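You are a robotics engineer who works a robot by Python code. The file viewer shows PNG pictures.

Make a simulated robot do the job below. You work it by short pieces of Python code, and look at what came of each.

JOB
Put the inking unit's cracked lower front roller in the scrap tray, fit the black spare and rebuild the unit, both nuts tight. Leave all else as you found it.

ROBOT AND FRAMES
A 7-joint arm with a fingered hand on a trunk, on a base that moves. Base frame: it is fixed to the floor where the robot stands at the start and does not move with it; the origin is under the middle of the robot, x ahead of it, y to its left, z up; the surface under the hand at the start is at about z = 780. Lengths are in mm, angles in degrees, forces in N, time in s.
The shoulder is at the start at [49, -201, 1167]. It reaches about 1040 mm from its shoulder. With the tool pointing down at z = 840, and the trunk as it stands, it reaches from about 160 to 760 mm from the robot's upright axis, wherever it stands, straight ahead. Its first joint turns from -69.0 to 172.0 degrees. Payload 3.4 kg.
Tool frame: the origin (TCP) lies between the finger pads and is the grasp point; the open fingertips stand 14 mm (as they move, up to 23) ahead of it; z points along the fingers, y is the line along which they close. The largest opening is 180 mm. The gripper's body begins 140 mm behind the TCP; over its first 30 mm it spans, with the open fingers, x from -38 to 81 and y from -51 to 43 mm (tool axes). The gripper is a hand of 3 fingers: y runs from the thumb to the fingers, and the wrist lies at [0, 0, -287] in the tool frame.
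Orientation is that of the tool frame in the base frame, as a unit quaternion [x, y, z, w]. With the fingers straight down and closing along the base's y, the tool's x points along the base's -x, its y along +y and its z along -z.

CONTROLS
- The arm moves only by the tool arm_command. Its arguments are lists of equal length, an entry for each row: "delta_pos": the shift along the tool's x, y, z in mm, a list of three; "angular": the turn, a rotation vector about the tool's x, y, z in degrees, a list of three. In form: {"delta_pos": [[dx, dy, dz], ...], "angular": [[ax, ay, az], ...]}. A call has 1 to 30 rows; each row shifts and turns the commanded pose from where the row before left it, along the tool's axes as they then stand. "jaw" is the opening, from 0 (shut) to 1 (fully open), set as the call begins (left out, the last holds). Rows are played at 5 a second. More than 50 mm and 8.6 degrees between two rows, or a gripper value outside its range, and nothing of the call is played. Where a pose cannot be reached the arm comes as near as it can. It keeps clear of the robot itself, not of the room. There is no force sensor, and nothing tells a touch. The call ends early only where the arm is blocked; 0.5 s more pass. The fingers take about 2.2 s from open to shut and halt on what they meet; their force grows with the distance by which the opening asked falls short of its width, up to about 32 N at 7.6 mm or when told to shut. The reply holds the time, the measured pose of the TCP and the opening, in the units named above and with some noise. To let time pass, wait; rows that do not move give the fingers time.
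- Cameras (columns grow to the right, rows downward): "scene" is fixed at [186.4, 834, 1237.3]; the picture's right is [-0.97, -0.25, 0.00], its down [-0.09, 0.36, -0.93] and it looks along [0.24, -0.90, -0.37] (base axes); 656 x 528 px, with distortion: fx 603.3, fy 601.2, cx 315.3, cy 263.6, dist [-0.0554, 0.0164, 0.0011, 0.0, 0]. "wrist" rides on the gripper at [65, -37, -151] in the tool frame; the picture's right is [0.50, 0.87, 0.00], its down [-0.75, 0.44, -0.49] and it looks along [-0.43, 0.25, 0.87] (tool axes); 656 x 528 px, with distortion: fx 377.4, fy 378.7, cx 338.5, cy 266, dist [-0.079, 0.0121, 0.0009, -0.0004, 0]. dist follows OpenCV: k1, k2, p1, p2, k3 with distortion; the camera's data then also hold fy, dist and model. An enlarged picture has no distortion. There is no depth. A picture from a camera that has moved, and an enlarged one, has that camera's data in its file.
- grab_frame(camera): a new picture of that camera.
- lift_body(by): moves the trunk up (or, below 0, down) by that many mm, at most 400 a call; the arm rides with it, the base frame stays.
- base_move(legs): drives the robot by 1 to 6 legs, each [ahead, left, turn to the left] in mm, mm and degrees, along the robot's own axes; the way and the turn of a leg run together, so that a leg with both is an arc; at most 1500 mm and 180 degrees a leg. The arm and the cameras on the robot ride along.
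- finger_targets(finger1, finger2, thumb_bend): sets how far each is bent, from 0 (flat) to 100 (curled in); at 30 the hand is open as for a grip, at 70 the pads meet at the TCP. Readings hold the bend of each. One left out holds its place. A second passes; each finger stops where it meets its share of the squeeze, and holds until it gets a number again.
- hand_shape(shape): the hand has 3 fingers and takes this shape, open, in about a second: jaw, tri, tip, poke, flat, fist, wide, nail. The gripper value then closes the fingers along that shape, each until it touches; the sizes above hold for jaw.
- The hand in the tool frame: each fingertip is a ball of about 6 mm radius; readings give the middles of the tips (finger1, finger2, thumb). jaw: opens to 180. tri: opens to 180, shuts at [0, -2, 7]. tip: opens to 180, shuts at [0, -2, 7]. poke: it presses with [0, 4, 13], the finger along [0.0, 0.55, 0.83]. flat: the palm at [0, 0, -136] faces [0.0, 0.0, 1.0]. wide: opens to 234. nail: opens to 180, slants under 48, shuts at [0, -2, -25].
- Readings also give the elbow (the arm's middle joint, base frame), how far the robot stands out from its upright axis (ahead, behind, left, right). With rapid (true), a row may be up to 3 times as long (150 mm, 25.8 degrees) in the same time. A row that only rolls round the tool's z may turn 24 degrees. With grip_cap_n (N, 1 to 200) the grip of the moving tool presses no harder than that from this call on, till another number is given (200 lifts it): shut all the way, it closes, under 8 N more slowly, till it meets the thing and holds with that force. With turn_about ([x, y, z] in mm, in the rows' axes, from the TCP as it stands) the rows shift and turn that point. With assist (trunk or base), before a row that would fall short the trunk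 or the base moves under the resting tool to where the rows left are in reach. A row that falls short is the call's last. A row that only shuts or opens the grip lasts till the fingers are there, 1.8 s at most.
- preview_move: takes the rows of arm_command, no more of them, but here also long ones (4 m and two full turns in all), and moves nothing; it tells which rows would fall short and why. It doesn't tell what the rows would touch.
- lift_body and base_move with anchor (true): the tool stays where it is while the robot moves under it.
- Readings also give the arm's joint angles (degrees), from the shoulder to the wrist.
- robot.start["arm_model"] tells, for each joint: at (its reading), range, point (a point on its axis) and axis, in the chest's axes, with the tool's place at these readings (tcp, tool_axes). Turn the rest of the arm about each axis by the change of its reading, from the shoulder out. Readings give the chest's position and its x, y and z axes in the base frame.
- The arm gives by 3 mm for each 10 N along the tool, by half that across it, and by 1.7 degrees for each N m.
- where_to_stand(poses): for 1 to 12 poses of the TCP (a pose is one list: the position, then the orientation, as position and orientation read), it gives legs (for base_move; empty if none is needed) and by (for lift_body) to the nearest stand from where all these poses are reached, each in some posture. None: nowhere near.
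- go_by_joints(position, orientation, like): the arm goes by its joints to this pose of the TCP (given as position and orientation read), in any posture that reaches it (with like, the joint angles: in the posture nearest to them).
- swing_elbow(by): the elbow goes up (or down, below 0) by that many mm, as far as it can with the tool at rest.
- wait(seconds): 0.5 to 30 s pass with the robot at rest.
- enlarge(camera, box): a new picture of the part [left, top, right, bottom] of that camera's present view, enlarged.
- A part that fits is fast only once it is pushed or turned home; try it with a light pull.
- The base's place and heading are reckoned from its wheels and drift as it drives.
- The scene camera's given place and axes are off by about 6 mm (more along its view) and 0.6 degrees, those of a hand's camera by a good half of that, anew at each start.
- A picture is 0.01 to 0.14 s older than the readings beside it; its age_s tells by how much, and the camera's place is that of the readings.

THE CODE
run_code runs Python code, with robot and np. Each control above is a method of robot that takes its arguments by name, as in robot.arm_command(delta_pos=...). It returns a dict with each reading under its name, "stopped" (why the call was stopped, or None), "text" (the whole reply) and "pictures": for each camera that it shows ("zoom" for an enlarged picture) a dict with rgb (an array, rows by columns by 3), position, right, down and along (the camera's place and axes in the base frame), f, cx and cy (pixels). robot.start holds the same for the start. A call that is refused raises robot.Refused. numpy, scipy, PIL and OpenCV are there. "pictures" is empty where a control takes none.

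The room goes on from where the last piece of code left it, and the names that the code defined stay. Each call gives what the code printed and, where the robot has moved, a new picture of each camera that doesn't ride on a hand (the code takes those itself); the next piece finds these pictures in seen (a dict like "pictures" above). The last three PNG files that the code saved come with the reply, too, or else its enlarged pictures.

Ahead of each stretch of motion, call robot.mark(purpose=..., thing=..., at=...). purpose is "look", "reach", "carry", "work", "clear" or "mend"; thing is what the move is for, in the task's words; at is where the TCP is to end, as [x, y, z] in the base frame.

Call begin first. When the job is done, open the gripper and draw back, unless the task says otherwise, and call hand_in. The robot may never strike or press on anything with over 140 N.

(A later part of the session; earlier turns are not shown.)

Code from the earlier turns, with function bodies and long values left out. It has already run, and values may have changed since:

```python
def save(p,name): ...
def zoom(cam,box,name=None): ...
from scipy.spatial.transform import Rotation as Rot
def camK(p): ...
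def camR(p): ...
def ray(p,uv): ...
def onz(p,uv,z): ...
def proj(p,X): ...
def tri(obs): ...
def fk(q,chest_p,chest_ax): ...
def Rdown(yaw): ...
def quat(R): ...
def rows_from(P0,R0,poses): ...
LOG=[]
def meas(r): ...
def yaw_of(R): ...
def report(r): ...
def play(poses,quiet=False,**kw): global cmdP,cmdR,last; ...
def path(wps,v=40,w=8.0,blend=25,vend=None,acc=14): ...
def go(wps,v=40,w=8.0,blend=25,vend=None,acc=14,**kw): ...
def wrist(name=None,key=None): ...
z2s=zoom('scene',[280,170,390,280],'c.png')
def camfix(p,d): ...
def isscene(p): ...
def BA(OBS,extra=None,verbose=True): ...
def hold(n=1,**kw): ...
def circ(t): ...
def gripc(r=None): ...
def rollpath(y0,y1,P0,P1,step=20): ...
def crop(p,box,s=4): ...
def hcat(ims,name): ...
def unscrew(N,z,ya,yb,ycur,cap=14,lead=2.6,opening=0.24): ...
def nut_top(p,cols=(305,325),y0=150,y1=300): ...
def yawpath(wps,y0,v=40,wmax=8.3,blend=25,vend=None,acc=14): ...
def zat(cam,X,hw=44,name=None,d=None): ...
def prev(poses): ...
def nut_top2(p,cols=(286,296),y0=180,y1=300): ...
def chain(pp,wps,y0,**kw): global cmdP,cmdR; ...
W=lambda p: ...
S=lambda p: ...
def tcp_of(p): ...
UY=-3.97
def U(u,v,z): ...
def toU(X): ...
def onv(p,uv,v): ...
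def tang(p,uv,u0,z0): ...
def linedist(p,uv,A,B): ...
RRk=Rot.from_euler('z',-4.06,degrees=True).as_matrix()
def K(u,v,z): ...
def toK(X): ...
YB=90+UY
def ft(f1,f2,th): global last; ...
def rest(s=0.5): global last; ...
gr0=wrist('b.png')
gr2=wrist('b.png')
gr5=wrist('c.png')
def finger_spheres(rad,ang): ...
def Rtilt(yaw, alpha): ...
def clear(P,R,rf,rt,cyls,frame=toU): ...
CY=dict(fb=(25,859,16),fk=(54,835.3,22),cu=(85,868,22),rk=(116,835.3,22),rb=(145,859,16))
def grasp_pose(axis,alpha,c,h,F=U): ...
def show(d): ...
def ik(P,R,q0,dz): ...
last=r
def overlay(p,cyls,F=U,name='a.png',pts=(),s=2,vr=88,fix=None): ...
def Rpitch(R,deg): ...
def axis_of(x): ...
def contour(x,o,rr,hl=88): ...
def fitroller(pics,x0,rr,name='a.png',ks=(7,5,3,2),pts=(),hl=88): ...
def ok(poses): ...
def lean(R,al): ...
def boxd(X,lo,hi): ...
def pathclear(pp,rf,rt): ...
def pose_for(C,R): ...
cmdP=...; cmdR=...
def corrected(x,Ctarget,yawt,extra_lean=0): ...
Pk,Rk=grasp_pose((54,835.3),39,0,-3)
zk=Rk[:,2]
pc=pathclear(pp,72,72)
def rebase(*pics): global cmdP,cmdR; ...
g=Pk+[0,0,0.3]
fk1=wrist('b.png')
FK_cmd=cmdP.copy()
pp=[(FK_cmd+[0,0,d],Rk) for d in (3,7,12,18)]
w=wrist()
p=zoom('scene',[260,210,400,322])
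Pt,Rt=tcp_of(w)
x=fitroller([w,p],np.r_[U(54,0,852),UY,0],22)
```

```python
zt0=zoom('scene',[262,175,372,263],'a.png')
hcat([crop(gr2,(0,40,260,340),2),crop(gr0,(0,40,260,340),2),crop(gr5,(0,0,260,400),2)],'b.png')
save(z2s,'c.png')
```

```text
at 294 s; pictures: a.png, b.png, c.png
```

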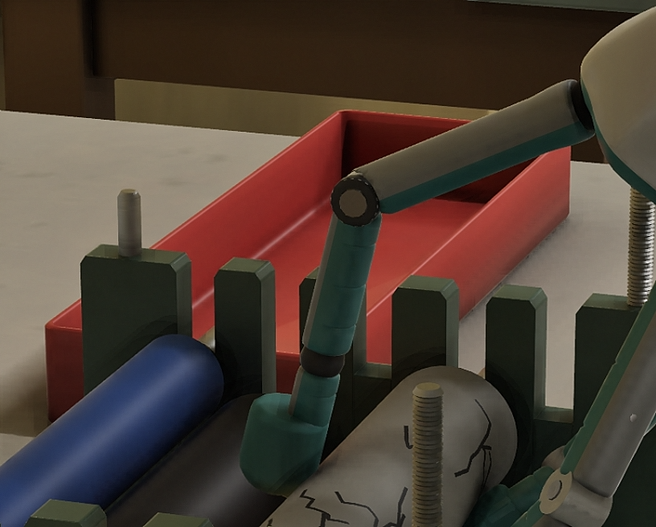

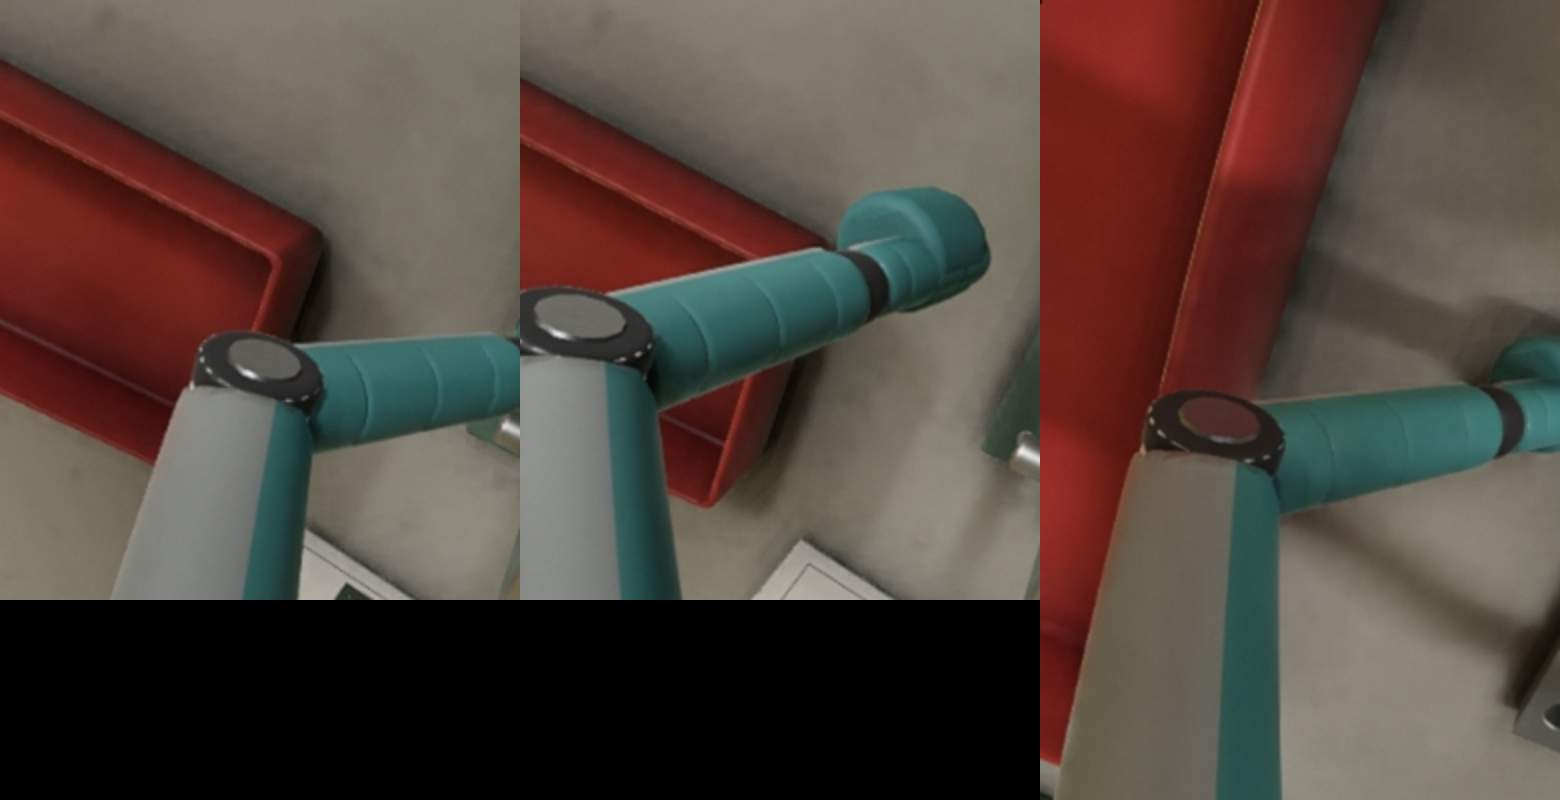

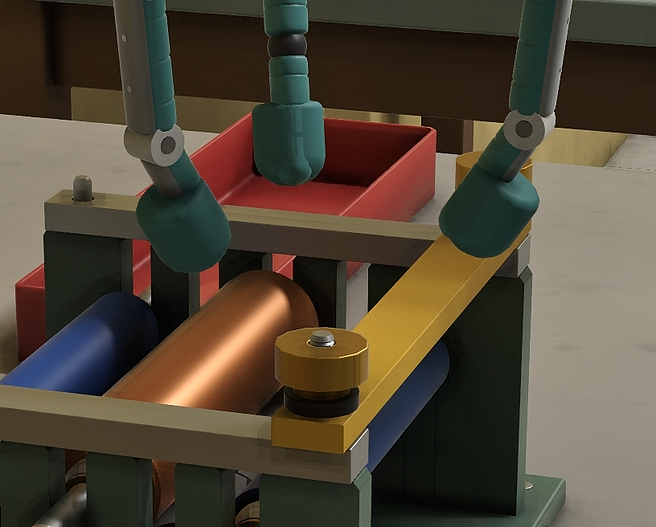

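```python
nr=tri([(W(gr0),((712-520)/2,40+506/2)),(S(zt0),(46,326))]);print('near rear top',nr)
zr_=nr[0][2]
print('near front top',onz(W(gr2),(278/2,40+258/2),zr_),'bottom',onz(W(gr2),(322/2,40+238/2),780))
print('front rim',onz(W(gr2),(0,40+110/2),zr_),onz(W(gr5),((1262-1040)/2,0),zr_),onz(W(gr5),((1165-1040)/2,390/2),zr_))
print('far rear top',onz(S(zt0),(339,111),zr_),'far front top',onz(S(z2s),(437,129),zr_),'far front bottom',onz(S(zt0),(570,213),780))
print('rear rim',onz(W(gr2),(0,40+392/2),zr_),onz(S(zt0),(150,248),zr_))
```

```text
near rear top (array([ 604.2, -352.8,  819.4]), [0.23281207990944822, 0.2328120799092682])
near front top [ 499.6 -346.4  819.4] bottom [ 502.5 -346.6  780. ]
front rim [ 490.3 -443.9  819.4] [ 487.9 -528.7  819.4] [ 492.8 -460.2  819.4]
far rear top [ 577.6 -676.9  819.4] far front top [ 470.2 -671.1  819.4] far front bottom [ 471.2 -677.8  780. ]
rear rim [ 599.4 -438.1  819.4] [ 596.8 -456.3  819.4]
at 294 s; pictures: none, as the robot has not moved
```

```python
xin=np.array([0.7,-0.5,7.5])
TY=-4.7;TO=np.array([538,-512,0.]);TR=Rot.from_euler('z',TY,degrees=True).as_matrix()
def T(u,v,z): return TO+TR@np.array([u,v,z],float)
def toT(X): return TR.T@(np.array(X,float)-TO)
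C0=cmdP+cmdR@xin
pp=[pose_for(C0+[0,0,d],Rtilt(YB,a)) for d,a in ((7,39),(16,38),(27,36),(39,34),(51,32))]
assert ok(pp)
r=play(pp)
w=wrist(); p=zoom('scene',[260,180,400,292]); Pt,Rt=tcp_of(w)
x=fitroller([w,p],np.r_[Pt+Rt@xin,UY,0],22); print(toU(x[:3]),x[3]-UY,x[4],'in tool',Rt.T@(x[:3]-Pt))
```

```text
t 295.8 P [ 421.5 -107.8  908.2] err [ 0.8  0.5 -0.1] rerr [0.07, -0.03, 0.2] yaw 86.2 gap 50.0 bend [51.0, 52.0, 62.0] stopped None
   tips [[40.4, 25.5, 7.9], [-41.1, 25.3, 7.8], [0.1, -26.4, 8.2]] q [100.9, 37.0, -113.9, 137.9, -130.0, 82.7, 111.4]
fit: n [75, 79] med res 0.39
[ 58.3   0.2 902.1] 0.13888662173139465 -0.6324541806882199 in tool [ 0.7 -0.1  8.4]
at 296 s; pictures: scene, a.png
```

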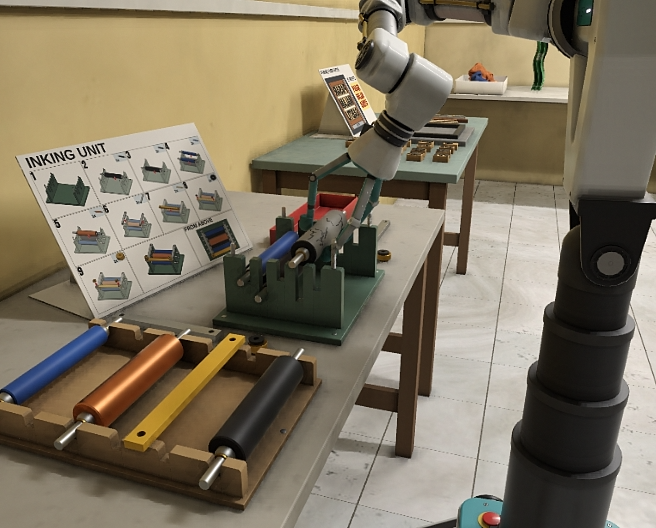

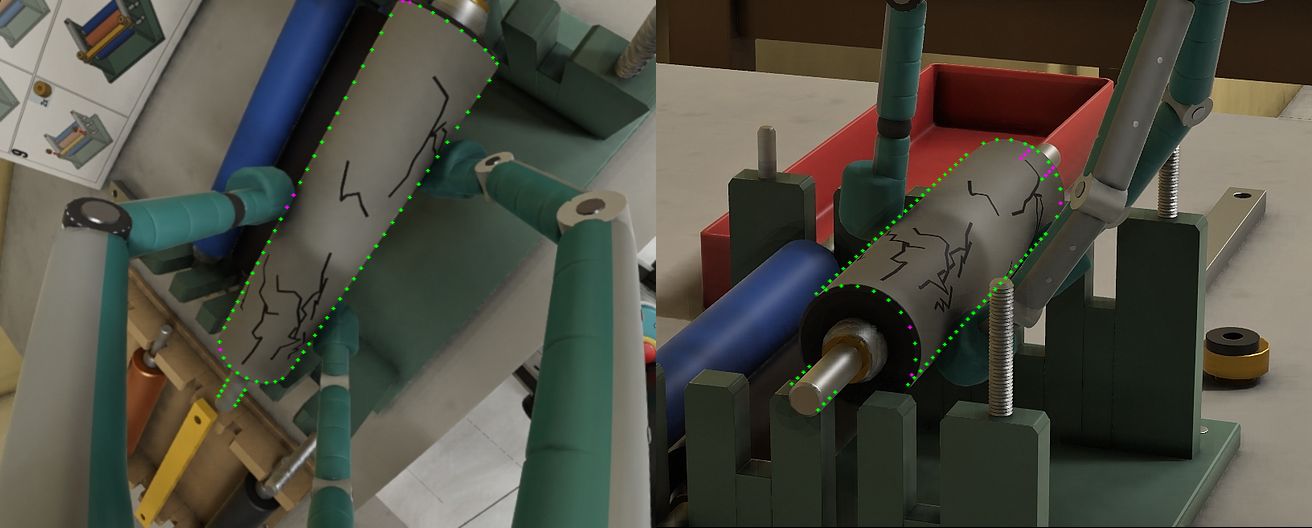

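```python
Rtr=Rdown(90+TY)
pp=path([pose_for(U(85,0,955),Rtilt(YB,22)),pose_for(U(130,-200,960),Rtilt(YB,8)),pose_for(T(-4,0,935),Rtr),pose_for(T(-4,0,856),Rtr)],v=38,w=5,vend=7,blend=25,acc=10);pp+=pp[-1:]
pc=pathclear(pp,49,26);print(pc);assert pc[0]>10 and ok(pp)
r=play(pp)
w=wrist(); p=zoom('scene',[262,160,382,256]); Pt,Rt=tcp_of(w)
x=fitroller([w,p],np.r_[Pt+Rt@xin,TY,0],21.5); print(toT(x[:3]),x[3]-TY,x[4],'in tool',Rt.T@(x[:3]-Pt))
overlay(w,[],pts=[T(u,v,819.5) for u in (-52.5,52.5) for v in (-163.5,-100,-50,0,50,100,163.5)],name='b.png',s=1.5)
```

```text
(np.float64(34.1), 'stud1', 0)
t 301.0 P [ 536.4 -509.   866.6] err [2.8 1.9 3.1] rerr [-0.01, -0.32, 0.24] yaw 85.5 gap 39.2 bend [53.0, 53.0, 63.0] stopped None
   tips [[41.1, 18.6, 7.9], [-38.5, 21.7, 7.5], [0.0, -16.4, 3.8]] q [99.4, 68.6, -118.1, 73.1, -81.4, 70.6, 6.9]
fit: n [37, 19] med res 0.14
[ -1.2   4.  858.6] 0.05158024068855038 -0.8312795441340968 in tool [-0.2 -0.3  7. ]
at 301 s; pictures: scene, a.png, b.png
```

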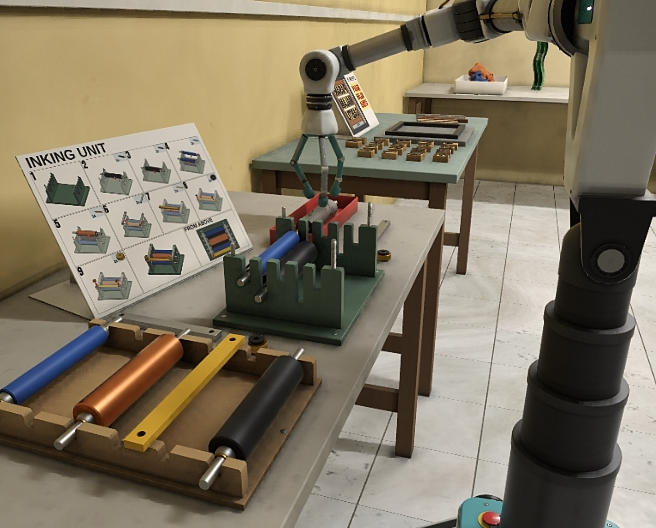

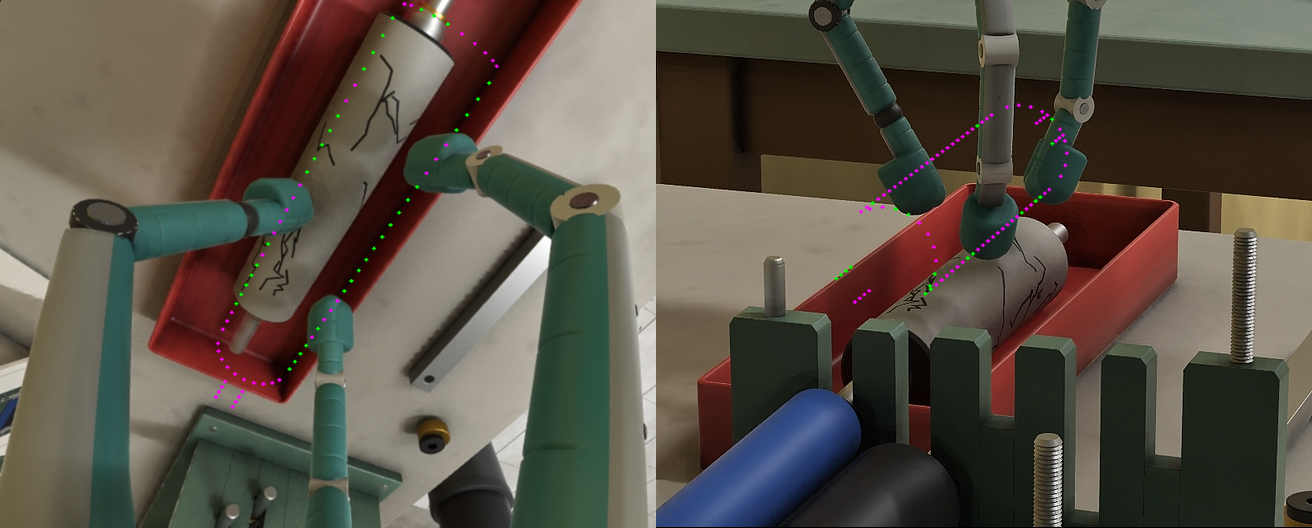

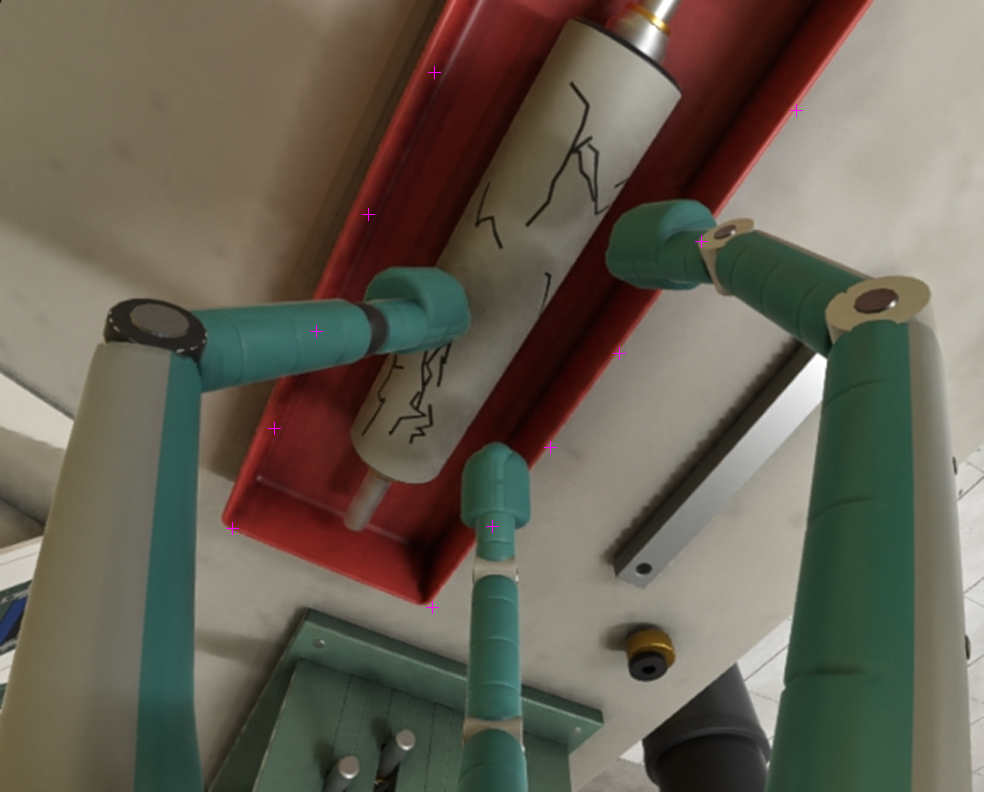

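```python
import inspect
r=robot.grab_frame(camera='scene');sc=r['pictures']['scene'];save(sc,'s.png');w=wrist('w.png');print(r['text'][:1500])
print(CY,xin)
```

```text
taken
{'fb': (25, 859, 15), 'fk': (54, 835.3, 22), 'cu': (85, 868, 21), 'rk': (116, 835.3, 22), 'rb': (145, 859, 15)} [ 0.7 -0.5  7.5]
at 301 s; pictures: s.png, w.png
```

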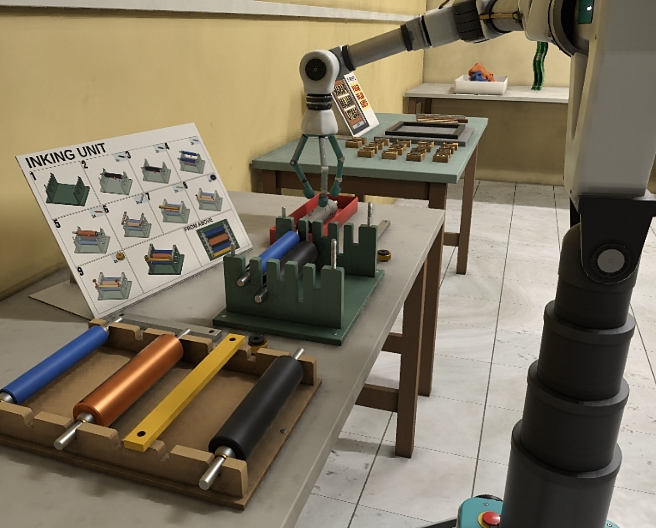

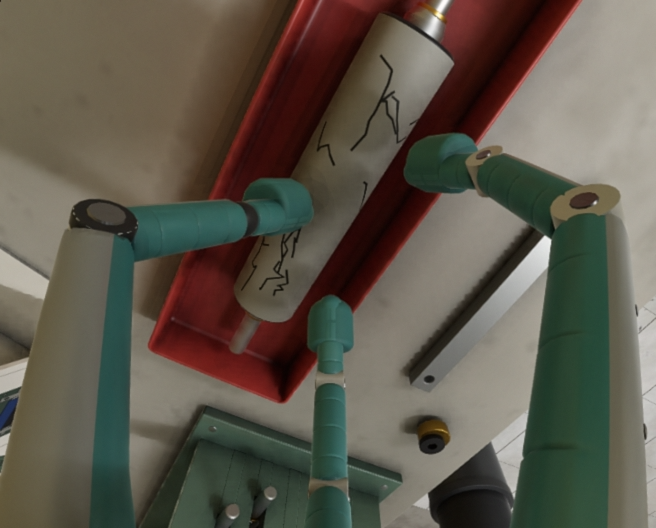

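```python
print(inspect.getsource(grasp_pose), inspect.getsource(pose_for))
cy={k:CY[k] for k in ('fk','rk','rb')}
for al in (35,40,45,50,55):
  for h in (4,7,10):
    c=2
    P,R=grasp_pose((54,835.3),al,c,h)
    ye=np.sqrt(26**2-h*h)
    rf=2*(c+ye);rt=ye-c
    d=clear(P,R,rf,rt,cy);d2=clear(P,R,2*(c+29),29-c,cy)
    print(al,h,'closed',show(d),'| open',show(d2))
for e in LOG[-12:]:
    print(np.round(toU(e[0]),1), e[2]['bend'], e[2]['joint angles'])
```

```text
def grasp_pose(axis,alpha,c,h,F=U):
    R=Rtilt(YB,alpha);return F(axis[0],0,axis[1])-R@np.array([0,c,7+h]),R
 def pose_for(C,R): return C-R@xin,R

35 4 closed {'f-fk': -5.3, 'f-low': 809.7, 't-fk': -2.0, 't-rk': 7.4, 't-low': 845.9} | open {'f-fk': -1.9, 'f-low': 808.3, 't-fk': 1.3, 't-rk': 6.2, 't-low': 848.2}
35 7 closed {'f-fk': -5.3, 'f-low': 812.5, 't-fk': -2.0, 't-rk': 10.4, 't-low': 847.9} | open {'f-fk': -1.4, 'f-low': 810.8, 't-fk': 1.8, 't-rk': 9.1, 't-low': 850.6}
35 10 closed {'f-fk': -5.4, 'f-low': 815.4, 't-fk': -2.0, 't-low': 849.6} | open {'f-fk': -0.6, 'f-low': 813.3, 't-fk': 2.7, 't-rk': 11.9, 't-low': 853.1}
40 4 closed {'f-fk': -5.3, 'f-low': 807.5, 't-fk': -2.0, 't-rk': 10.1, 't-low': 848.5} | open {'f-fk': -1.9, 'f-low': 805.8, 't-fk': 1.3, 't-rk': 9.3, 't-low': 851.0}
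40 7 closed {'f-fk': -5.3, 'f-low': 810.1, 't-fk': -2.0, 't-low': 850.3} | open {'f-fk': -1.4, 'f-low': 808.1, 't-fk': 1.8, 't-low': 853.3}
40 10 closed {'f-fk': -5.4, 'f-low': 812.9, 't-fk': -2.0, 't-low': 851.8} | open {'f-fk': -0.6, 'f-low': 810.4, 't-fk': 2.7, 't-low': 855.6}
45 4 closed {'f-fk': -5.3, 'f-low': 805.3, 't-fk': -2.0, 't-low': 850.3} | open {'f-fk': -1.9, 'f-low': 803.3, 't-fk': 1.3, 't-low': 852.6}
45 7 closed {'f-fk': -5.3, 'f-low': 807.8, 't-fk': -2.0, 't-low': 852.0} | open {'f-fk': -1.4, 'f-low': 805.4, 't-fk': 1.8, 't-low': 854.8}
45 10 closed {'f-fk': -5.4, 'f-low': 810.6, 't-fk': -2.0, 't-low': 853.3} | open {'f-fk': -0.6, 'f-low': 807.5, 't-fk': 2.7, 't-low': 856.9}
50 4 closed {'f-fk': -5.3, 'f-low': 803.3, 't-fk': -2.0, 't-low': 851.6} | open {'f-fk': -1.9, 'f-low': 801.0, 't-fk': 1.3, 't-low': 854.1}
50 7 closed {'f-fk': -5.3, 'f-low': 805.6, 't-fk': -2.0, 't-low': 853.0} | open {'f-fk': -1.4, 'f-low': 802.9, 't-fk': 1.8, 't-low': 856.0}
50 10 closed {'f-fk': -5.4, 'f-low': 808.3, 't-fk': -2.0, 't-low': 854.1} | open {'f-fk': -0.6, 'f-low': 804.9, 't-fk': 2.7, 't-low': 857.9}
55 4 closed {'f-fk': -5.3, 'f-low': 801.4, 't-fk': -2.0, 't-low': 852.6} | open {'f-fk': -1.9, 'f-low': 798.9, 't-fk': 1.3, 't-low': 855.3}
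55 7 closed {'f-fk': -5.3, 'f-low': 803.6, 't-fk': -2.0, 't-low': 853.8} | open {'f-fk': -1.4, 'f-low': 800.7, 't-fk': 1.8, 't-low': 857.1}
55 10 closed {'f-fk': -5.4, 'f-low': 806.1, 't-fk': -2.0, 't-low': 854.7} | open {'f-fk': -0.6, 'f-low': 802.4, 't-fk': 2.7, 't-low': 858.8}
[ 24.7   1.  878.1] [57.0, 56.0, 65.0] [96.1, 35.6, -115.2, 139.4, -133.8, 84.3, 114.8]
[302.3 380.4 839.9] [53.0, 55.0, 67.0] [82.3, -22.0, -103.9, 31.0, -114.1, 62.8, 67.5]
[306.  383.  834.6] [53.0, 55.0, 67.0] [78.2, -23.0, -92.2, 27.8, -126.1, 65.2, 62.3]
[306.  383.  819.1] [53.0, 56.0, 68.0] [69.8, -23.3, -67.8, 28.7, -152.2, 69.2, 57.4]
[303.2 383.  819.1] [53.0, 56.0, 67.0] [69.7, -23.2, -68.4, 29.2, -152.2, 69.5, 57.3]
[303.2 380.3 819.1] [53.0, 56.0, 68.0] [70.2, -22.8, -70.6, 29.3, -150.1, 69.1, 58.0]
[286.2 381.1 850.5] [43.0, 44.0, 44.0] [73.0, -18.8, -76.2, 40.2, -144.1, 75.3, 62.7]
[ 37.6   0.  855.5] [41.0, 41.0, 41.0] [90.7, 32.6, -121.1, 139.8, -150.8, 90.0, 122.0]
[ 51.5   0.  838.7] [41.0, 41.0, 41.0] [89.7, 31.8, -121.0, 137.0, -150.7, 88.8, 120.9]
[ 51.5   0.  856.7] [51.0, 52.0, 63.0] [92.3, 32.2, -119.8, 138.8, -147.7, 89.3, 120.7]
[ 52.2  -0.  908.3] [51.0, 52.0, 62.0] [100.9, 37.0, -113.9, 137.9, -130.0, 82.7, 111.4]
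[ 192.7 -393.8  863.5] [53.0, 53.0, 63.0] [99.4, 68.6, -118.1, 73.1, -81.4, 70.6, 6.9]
at 301 s; pictures: none, as the robot has not moved
```

```python
for al in (35,40,45,50,55,60):
  for h in (0,-4,-7,-10):
    c=2
    P,R=grasp_pose((54,835.3),al,c,h)
    ye=np.sqrt(26**2-h*h)
    rf=2*(c+ye);rt=ye-c
    d=clear(P,R,rf,rt,cy);d2=clear(P,R,2*(c+29),29-c,cy)
    print(al,h,'closed',show(d),'| open',show(d2))
print(robot.start['arm_model'])
```

```text
35 0 closed {'f-fk': -5.1, 'f-low': 806.3, 't-fk': -2.0, 't-rk': 3.8, 't-low': 842.8} | open {'f-fk': -2.1, 'f-low': 805.1, 't-fk': 1.0, 't-rk': 2.6, 't-low': 844.9}
35 -4 closed {'f-fk': -4.8, 'f-low': 803.2, 't-fk': -2.0, 't-rk': 0.6, 't-low': 839.3} | open {'f-fk': -1.6, 'f-low': 801.8, 't-fk': 1.3, 't-rk': -1.0, 't-low': 841.6}
35 -7 closed {'f-fk': -4.8, 'f-low': 801.0, 't-fk': -2.0, 't-rk': -1.5, 't-low': 836.4} | open {'f-fk': -1.1, 'f-low': 799.3, 't-fk': 1.8, 't-rk': -3.6, 't-low': 839.1}
35 -10 closed {'f-fk': -5.1, 'f-low': 799.0, 't-fk': -2.0, 't-rk': -3.0, 't-low': 833.2} | open {'f-fk': -0.5, 'f-low': 796.9, 't-fk': 2.7, 't-rk': -6.2, 't-low': 836.7}
40 0 closed {'f-fk': -5.1, 'f-low': 804.2, 't-fk': -2.0, 't-rk': 6.2, 't-low': 845.6} | open {'f-fk': -2.1, 'f-low': 802.7, 't-fk': 1.0, 't-rk': 5.5, 't-low': 847.9}
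40 -4 closed {'f-fk': -4.8, 'f-low': 801.3, 't-fk': -2.0, 't-rk': 2.7, 't-low': 842.3} | open {'f-fk': -1.6, 'f-low': 799.6, 't-fk': 1.3, 't-rk': 1.6, 't-low': 844.9}
40 -7 closed {'f-fk': -4.8, 'f-low': 799.4, 't-fk': -2.0, 't-rk': 0.3, 't-low': 839.5} | open {'f-fk': -1.1, 'f-low': 797.3, 't-fk': 1.8, 't-rk': -1.2, 't-low': 842.6}
40 -10 closed {'f-fk': -5.1, 'f-low': 797.6, 't-fk': -2.0, 't-rk': -1.8, 't-low': 836.5} | open {'f-fk': -0.5, 'f-low': 795.0, 't-fk': 2.7, 't-rk': -4.0, 't-low': 840.3}
45 0 closed {'f-fk': -5.1, 'f-low': 802.3, 't-fk': -2.0, 't-rk': 8.9, 't-low': 847.7} | open {'f-fk': -2.1, 'f-low': 800.5, 't-fk': 1.0, 't-rk': 8.6, 't-low': 849.8}
45 -4 closed {'f-fk': -4.8, 'f-low': 799.7, 't-fk': -2.0, 't-rk': 5.1, 't-low': 844.6} | open {'f-fk': -1.6, 'f-low': 797.6, 't-fk': 1.3, 't-rk': 4.6, 't-low': 847.0}
45 -7 closed {'f-fk': -4.8, 'f-low': 797.9, 't-fk': -2.0, 't-rk': 2.4, 't-low': 842.1} | open {'f-fk': -1.1, 'f-low': 795.5, 't-fk': 1.8, 't-rk': 1.7, 't-low': 844.9}
45 -10 closed {'f-fk': -5.1, 'f-low': 796.4, 't-fk': -2.0, 't-rk': -0.1, 't-low': 839.2} | open {'f-fk': -0.5, 'f-low': 793.4, 't-fk': 2.7, 't-rk': -1.3, 't-low': 842.7}
50 0 closed {'f-fk': -5.1, 'f-low': 800.5, 't-fk': -2.0, 't-rk': 11.8, 't-low': 849.2} | open {'f-fk': -2.1, 'f-low': 798.4, 't-fk': 1.0, 't-rk': 11.8, 't-low': 851.5}
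50 -4 closed {'f-fk': -4.8, 'f-low': 798.1, 't-fk': -2.0, 't-rk': 7.9, 't-low': 846.4} | open {'f-fk': -1.6, 'f-low': 795.9, 't-fk': 1.3, 't-rk': 7.8, 't-low': 848.9}
50 -7 closed {'f-fk': -4.8, 'f-low': 796.6, 't-fk': -2.0, 't-rk': 5.0, 't-low': 844.0} | open {'f-fk': -1.1, 'f-low': 793.9, 't-fk': 1.8, 't-rk': 4.8, 't-low': 847.0}
50 -10 closed {'f-fk': -5.1, 'f-low': 795.4, 't-fk': -2.0, 't-rk': 2.2, 't-low': 841.3} | open {'f-fk': -0.5, 'f-low': 792.0, 't-fk': 2.7, 't-rk': 1.8, 't-low': 845.1}
55 0 closed {'f-fk': -5.1, 'f-low': 798.9, 't-fk': -2.0, 't-low': 850.6} | open {'f-fk': -2.1, 'f-low': 796.6, 't-fk': 1.0, 't-low': 853.1}
55 -4 closed {'f-fk': -4.8, 'f-low': 796.8, 't-fk': -2.0, 't-rk': 10.8, 't-low': 848.1} | open {'f-fk': -1.6, 'f-low': 794.4, 't-fk': 1.3, 't-rk': 11.2, 't-low': 850.8}
55 -7 closed {'f-fk': -4.8, 'f-low': 795.6, 't-fk': -2.0, 't-rk': 7.7, 't-low': 845.8} | open {'f-fk': -1.1, 'f-low': 792.6, 't-fk': 1.8, 't-rk': 8.2, 't-low': 849.0}
55 -10 closed {'f-fk': -5.1, 'f-low': 794.7, 't-fk': -2.0, 't-rk': 4.7, 't-low': 843.2} | open {'f-fk': -0.5, 'f-low': 790.9, 't-fk': 2.7, 't-rk': 5.2, 't-low': 847.3}
60 0 closed {'f-fk': -5.1, 'f-low': 797.5, 't-fk': -2.0, 't-low': 851.8} | open {'f-fk': -2.1, 'f-low': 795.1, 't-fk': 1.0, 't-low': 854.4}
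60 -4 closed {'f-fk': -4.8, 'f-low': 795.8, 't-fk': -2.0, 't-low': 849.5} | open {'f-fk': -1.6, 'f-low': 793.1, 't-fk': 1.3, 't-low': 852.4}
60 -7 closed {'f-fk': -4.8, 'f-low': 794.8, 't-fk': -2.0, 't-rk': 10.7, 't-low': 847.5} | open {'f-fk': -1.1, 'f-low': 791.6, 't-fk': 1.8, 't-rk': 11.6, 't-low': 850.9}
60 -10 closed {'f-fk': -5.1, 'f-low': 794.2, 't-fk': -2.0, 't-rk': 7.6, 't-low': 845.1} | open {'f-fk': -0.5, 'f-low': 790.1, 't-fk': 2.7, 't-rk': 8.7, 't-low': 849.4}
{'at': [98.47, 18.52, -65.6, 75.42, -94.03, 115.2, 146.56], 'range': [[-66.0, 170.0], [-23.0, 147.0], [-147.0, 147.0], [2.0, 144.0], [-164.0, 164.0], [-115.0, 115.0], [-172.0, 172.0]], 'point': [[15.1, -122.8, 0.6], [15.1, -197.8, 0.8], [123.3, -234.4, 17.5], [382.9, -292.2, 70.8], [461.6, -223.0, 125.3], [515.8, -3.6, 233.3], [521.5, -3.8, 178.6]], 'axis': [[-0.0003, -1.0, 0.0027], [0.1514, -0.0027, -0.9885], [0.9372, -0.3175, 0.1444], [-0.2677, -0.3892, 0.8814], [0.4523, 0.757, 0.4716], [-0.8298, 0.551, -0.0885], [0.1031, -0.0045, -0.9947]], 'slides': [False, False, False, False, False, False, False], 'tcp': [545.4, -4.9, -52.4], 'tool_axes': [[-0.9947, -0.0001, -0.1031], [0.0004, 1.0, -0.0045], [0.1031, -0.0045, -0.9947]]}
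at 301 s; pictures: none, as the robot has not moved
```

```python
def pv(wps):
    dp,an=rows_from(cmdP,cmdR,wps);t=robot.preview_move(delta_pos=dp,angular=an)['text'];print(t[:420].replace('\n',' | '))
for al in (10,15,20,25):
    P,R=grasp_pose((0,817),al,2,-8,F=K)
    print('rack',al,np.round(P,1));pv([(np.array([450,-100,1000.]),Rtilt(YB,0)),(P+[0,0,80],R),(P,R)])
for al in (40,45,48,52):
    P,R=grasp_pose((54,835.3),al,2,-7)
    print('unit',al,np.round(P,1));pv([(np.array([450,-100,1000.]),Rtilt(YB,10)),(P+[0,0,110],R),(P+[0,0,50],R),(P,R)])
zs=zat('scene',K(0,0,817),hw=100,name='z.png')
x=fitroller([zs],np.r_[K(0,1,817),-4.06,0],21.7,name='a.png');print(toK(x[:3]),x[3:])
```

```text
rack 10 [400.9 274.2 816.4]
every row is in reach | fingertips at the last pose, as now bent (base frame): [[377.0, 236.0, 804.0], [381.0, 315.0, 805.0], [416.0, 274.0, 814.0]]
rack 15 [401.  274.1 816.6]
every row is in reach | fingertips at the last pose, as now bent (base frame): [[379.0, 235.0, 803.0], [382.0, 315.0, 803.0], [416.0, 274.0, 815.0]]
rack 20 [401.  274.1 816.7]
every row is in reach | fingertips at the last pose, as now bent (base frame): [[380.0, 235.0, 801.0], [383.0, 315.0, 802.0], [416.0, 274.0, 817.0]]
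rack 25 [401.  274.1 816.9]
every row is in reach | fingertips at the last pose, as now bent (base frame): [[381.0, 235.0, 800.0], [384.0, 315.0, 800.0], [416.0, 274.0, 819.0]]
unit 40 [ 424.  -108.5  836.6]
every row is in reach | fingertips at the last pose, as now bent (base frame): [[410.0, -148.0, 817.0], [413.0, -68.0, 816.0], [439.0, -108.0, 843.0]]
unit 45 [ 423.9 -108.5  836.7]
would fall short: row 2 (row 2: joint 4 at its end (1 is at the shoulder); short by 5.0 mm and 3.0 degrees; another posture of the arm reaches the last pose; with assist the robot looks for a place from which the rows are in reach) | fingertips at the last pose, as now bent (base frame): [[412.0, -148.0, 816.0], [415.0, -68.0, 816.0], [438.0, -108.0, 845.0]]
unit 48 [ 423.8 -108.5  836.8]
would fall short: row 2 (row 2: joint 4 at its end (1 is at the shoulder); short by 9.0 mm and 6.0 degrees; another posture of the arm reaches the last pose; with assist the robot looks for a place from which the rows are in reach) | fingertips at the last pose, as now bent (base frame): [[413.0, -148.0, 816.0], [416.0, -68.0, 815.0], [438.0, -108.0, 846.0]]
unit 52 [ 423.7 -108.5  836.9]
would fall short: row 2, 3 (row 2: joint 4 at its end (1 is at the shoulder); short by 12.0 mm and 9.0 degrees; another posture of the arm reaches the last pose; with assist the robot looks for a place from which the rows are in reach) | fingertips at the last pose, as now bent (base frame): [[414.0, -148.0, 816.0], [417.0, -68.0, 815.0], [437.0, -108.0, 847.0]]
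fit: n [85] med res 0.11
[ -2.1   6.3 821.2] [-3.9  0.1]
at 301 s; pictures: scene, z.png, a.png
```

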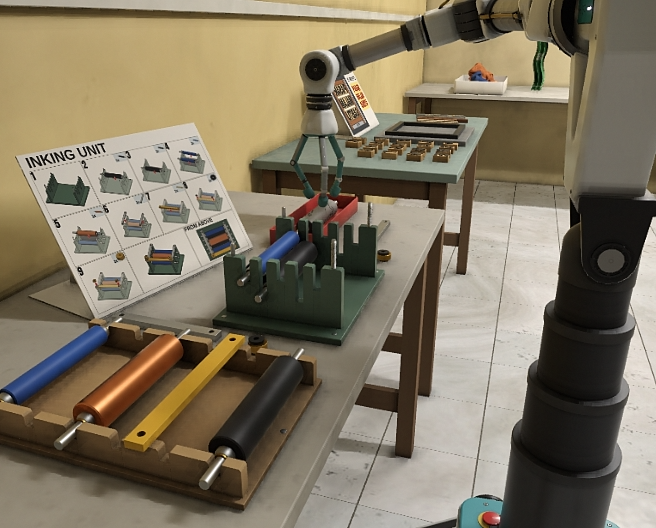

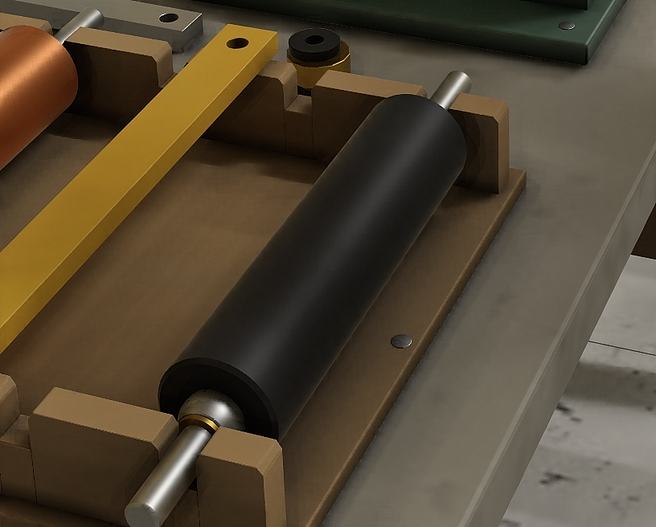

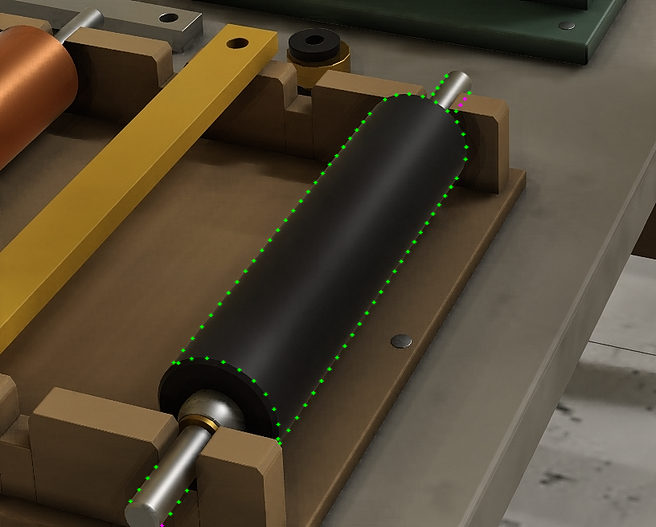

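```python
Pg,Rg=grasp_pose((0,817),18,1,-8,F=K);Pg=Pg+RRk@np.array([0,1.5,0])
Ph=Pg-Rg@np.array([0,0,62.])
robot.mark(purpose='reach',thing='black spare roller',at=Pg.tolist())
ft(42,42,57)
pp=path([(np.array([515,-440,985.]),Rtilt(YB,2)),(np.array([450,-100,1005.]),Rtilt(YB,8)),(np.array([385,150,985.]),Rtilt(YB,15)),(Ph+[0,0,30],Rg),(Ph,Rg)],v=48,blend=50)
print(len(pp),pathclear(pp,69,35));assert ok(pp)
play(pp);hold(1)
w=wrist('w.png');zs=zat('scene',K(0,0,817),hw=100)
x=fitroller([w,zs],np.r_[K(-0.5,3,818),-4.06,0],21.7,name='a.png');print(toK(x[:3]),x[3:])
```

```text
t 302.1 P [ 536.5 -509.9  864.1] err [2.9 1.  0.6] rerr [-0.01, -0.32, 0.24] yaw 85.5 gap 78.7 bend [42.0, 42.0, 56.0] stopped None
   tips [[60.2, 33.9, 7.9], [-59.0, 33.7, 6.7], [-0.1, -37.9, 6.8]] q [99.2, 68.6, -118.2, 73.0, -81.3, 70.4, 6.8]
23 (np.float64(29.2), 'stud1', 15)
t 307.9 P [378.1 278.2 873.1] err [-3.   1.2 -2.2] rerr [-0.0, 0.01, 0.36] yaw 86.4 gap 78.9 bend [42.0, 42.0, 56.0] stopped None
   tips [[60.2, 33.9, 7.9], [-59.0, 33.7, 6.7], [-0.1, -37.9, 6.8]] q [99.0, -21.4, -109.4, 81.8, -97.9, 74.6, 109.3]
t 308.9 P [378.7 278.3 873.8] err [-2.4  1.3 -1.5] rerr [-0.03, 0.01, 0.52] yaw 86.5 gap 78.9 bend [42.0, 42.0, 56.0] stopped None
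   tips [[60.2, 33.9, 7.9], [-59.0, 33.7, 6.7], [-0.1, -37.9, 6.8]] q [99.2, -21.3, -109.3, 81.9, -97.8, 74.6, 109.4]
fit: n [73, 66] med res 0.23
[  3.   -2.8 813.4] [-3.9 -0.1]
at 309 s; pictures: scene, w.png, a.png
```

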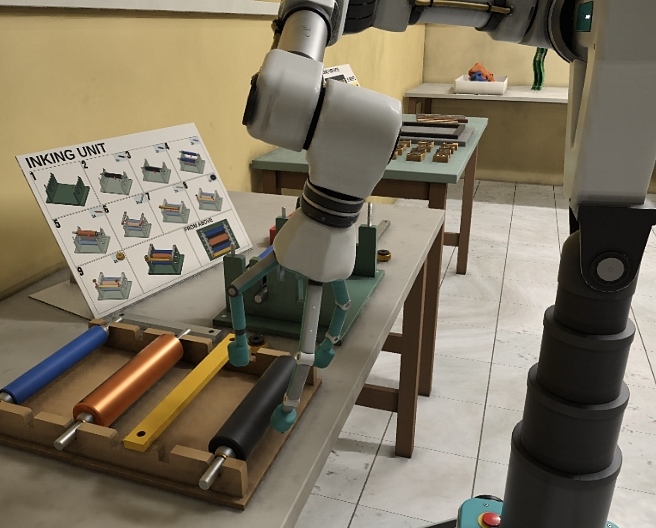

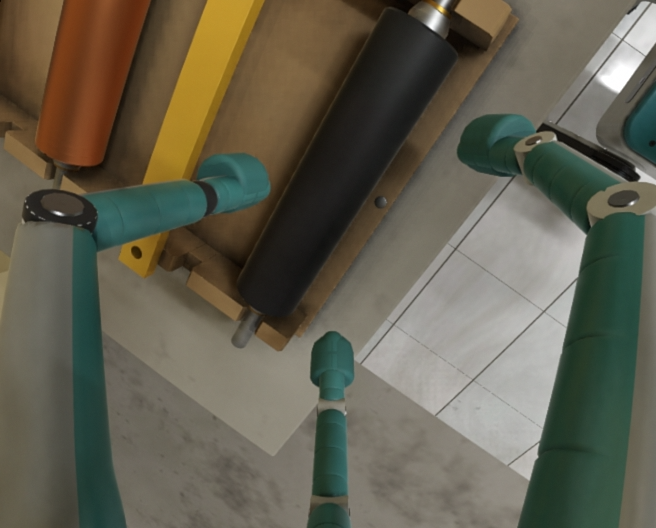

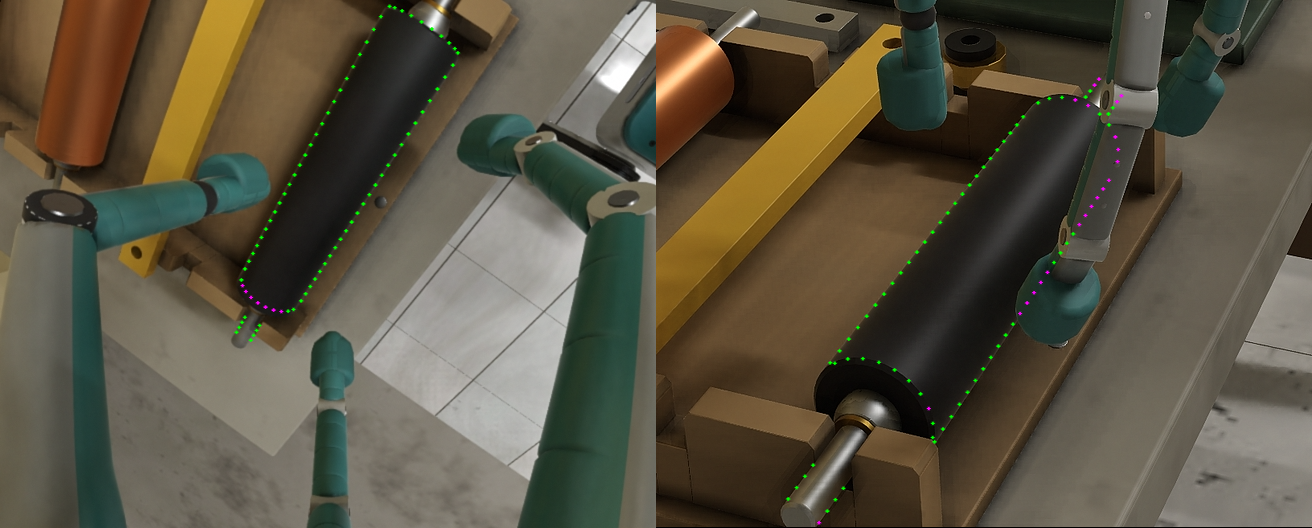

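```python
for rr,hl in ((21.5,88),(22,88),(22,90),(21.5,90)):
    x=fitroller([w],np.r_[K(1,0,816),-4.06,0],rr,name=None,hl=hl);print(rr,hl,toK(x[:3]),x[3:])
    x=fitroller([zs],np.r_[K(0,1,817),-4.06,0],rr,name=None,hl=hl);print('   scene',toK(x[:3]),x[3:])
x=fitroller([w,zs],np.r_[K(1,0,816),-4.06,0],22,name='a.png',hl=90);print(toK(x[:3]),x[3:])
print(toK(tcp_of(w)[0]),toK(meas(last)[0]),toK(cmdP))
```

```text
fit: n [80] med res 0.20
21.5 88 [  2.9  -2.2 816.1] [-3.8  3. ]
fit: n [70] med res 0.12
   scene [ -4.6  11.3 825.2] [-3.7  0.4]
fit: n [80] med res 0.30
22 88 [  3.2  -2.4 814.1] [-3.5  4.7]
fit: n [70] med res 0.11
   scene [  0.8  -0.2 816.2] [-4.3 -0.4]
fit: n [80] med res 0.21
22 90 [  3.7  -1.  811.3] [-3.8  3. ]
fit: n [71] med res 0.12
   scene [  1.1  -0.6 815.9] [-3.7  0.5]
fit: n [80] med res 0.16
21.5 90 [  3.2  -0.7 813.5] [-4.   1.2]
fit: n [71] med res 0.12
   scene [ -4.2  10.6 824.6] [-3.2  1.3]
fit: n [80, 68] med res 0.18
[  2.3  -0.6 814.3] [-4.1 -0.3]
[-18.8   2.4 874.3] [-20.3   2.6 873.8] [-17.9   1.5 875.3]
at 309 s; pictures: a.png
```

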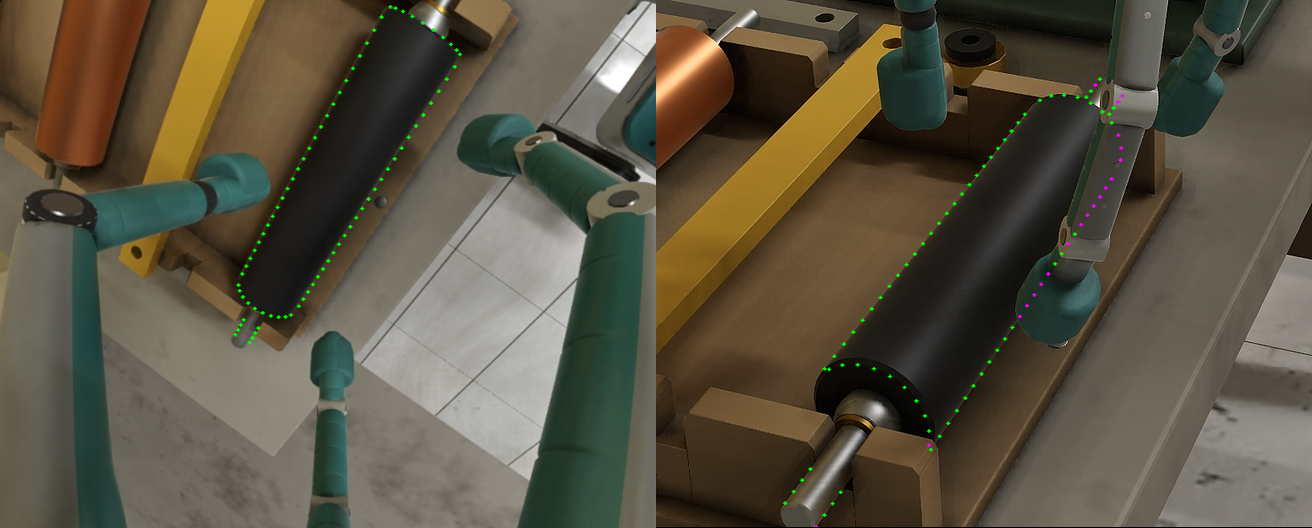

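```python
Cs=K(2.3,-0.7,815.3)
Rg=Rtilt(YB-0.3,18);Pg=Cs-Rg@np.array([0,1,-1.])+RRk@np.array([1.5,-0.8,0])
pp=path([(Pg-Rg@np.array([0,0,30.]),Rg),(Pg,Rg)],v=22,vend=6,blend=10);assert ok(pp)
play(pp+[pp[-1]])
w=wrist('w.png');zs=zat('scene',K(0,0,817),hw=100)
x=fitroller([w,zs],np.r_[Cs,-4.06,0],22,name='a.png',hl=89);print(toK(x[:3]),x[3:])
P,R=tcp_of(w);print('in hand',R.T@(x[:3]-P))
```

```text
t 310.6 P [401.8 271.9 814.2] err [-1.9 -0.5 -0.5] rerr [0.05, 0.1, 0.26] yaw 86.0 gap 79.6 bend [42.0, 42.0, 56.0] stopped None
   tips [[60.2, 35.0, 6.5], [-59.0, 33.7, 6.7], [-0.1, -37.9, 6.8]] q [88.4, -19.4, -109.5, 77.3, -107.4, 75.6, 106.3]
fit: n [69, 74] med res 0.20
[  1.6  -1.3 815.3] [-4.  -0.1]
in hand [0.3 0.  0.3]
at 311 s; pictures: scene, w.png, a.png
```

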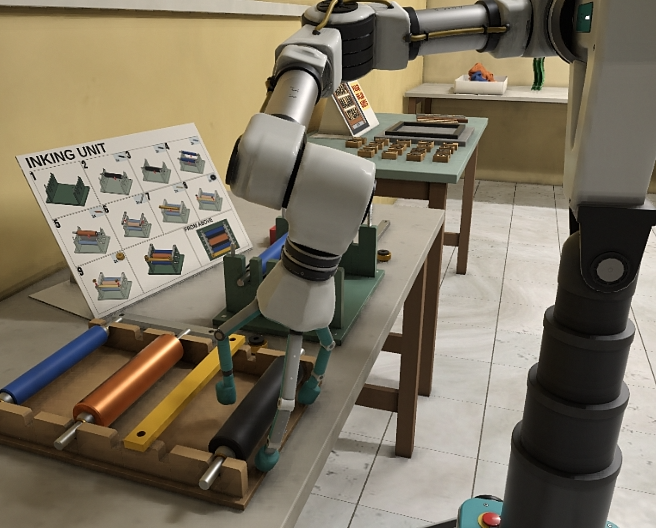

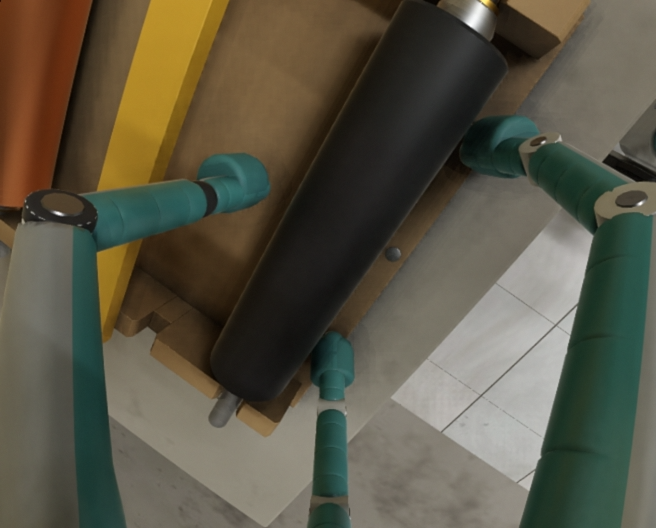

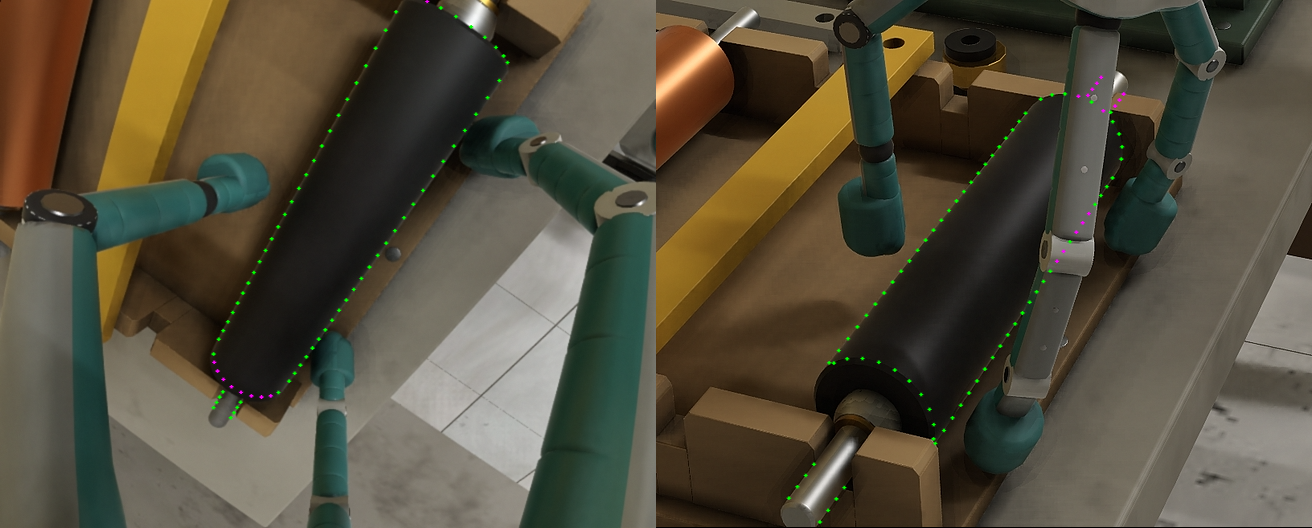

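```python
ft(54,54,65);rest(1.0)
w=wrist('w.png');zs=zat('scene',K(0,0,817),hw=100)
x=fitroller([w,zs],np.r_[Cs,-4.06,0],22,name='a.png',hl=89);print(toK(x[:3]),x[3:])
P,R=tcp_of(w);print('in hand',R.T@(x[:3]-P))
```

```text
t 311.7 P [403.9 272.5 812.9] err [ 0.2  0.1 -1.8] rerr [-0.04, -0.16, 0.24] yaw 86.0 gap 47.0 bend [51.0, 52.0, 66.0] stopped None
   tips [[41.2, 27.2, 6.6], [-39.1, 27.4, 8.9], [-0.7, -18.9, 7.4]] q [88.4, -19.5, -109.6, 77.0, -107.5, 75.6, 106.3]
t 312.7 P [404.1 272.4 812.9] err [ 0.4 -0.  -1.8] rerr [-0.04, -0.16, 0.24] yaw 86.0 gap 47.0 bend [51.0, 52.0, 66.0] stopped None
   tips [[41.2, 27.2, 6.6], [-39.1, 27.4, 8.9], [-0.7, -18.9, 7.4]] q [88.4, -19.4, -109.6, 77.1, -107.5, 75.6, 106.3]
fit: n [72, 69] med res 0.18
[  0.7  -1.4 815.4] [-4.  0.]
in hand [ 0.4  3.  -3.4]
at 313 s; pictures: scene, w.png, a.png
```

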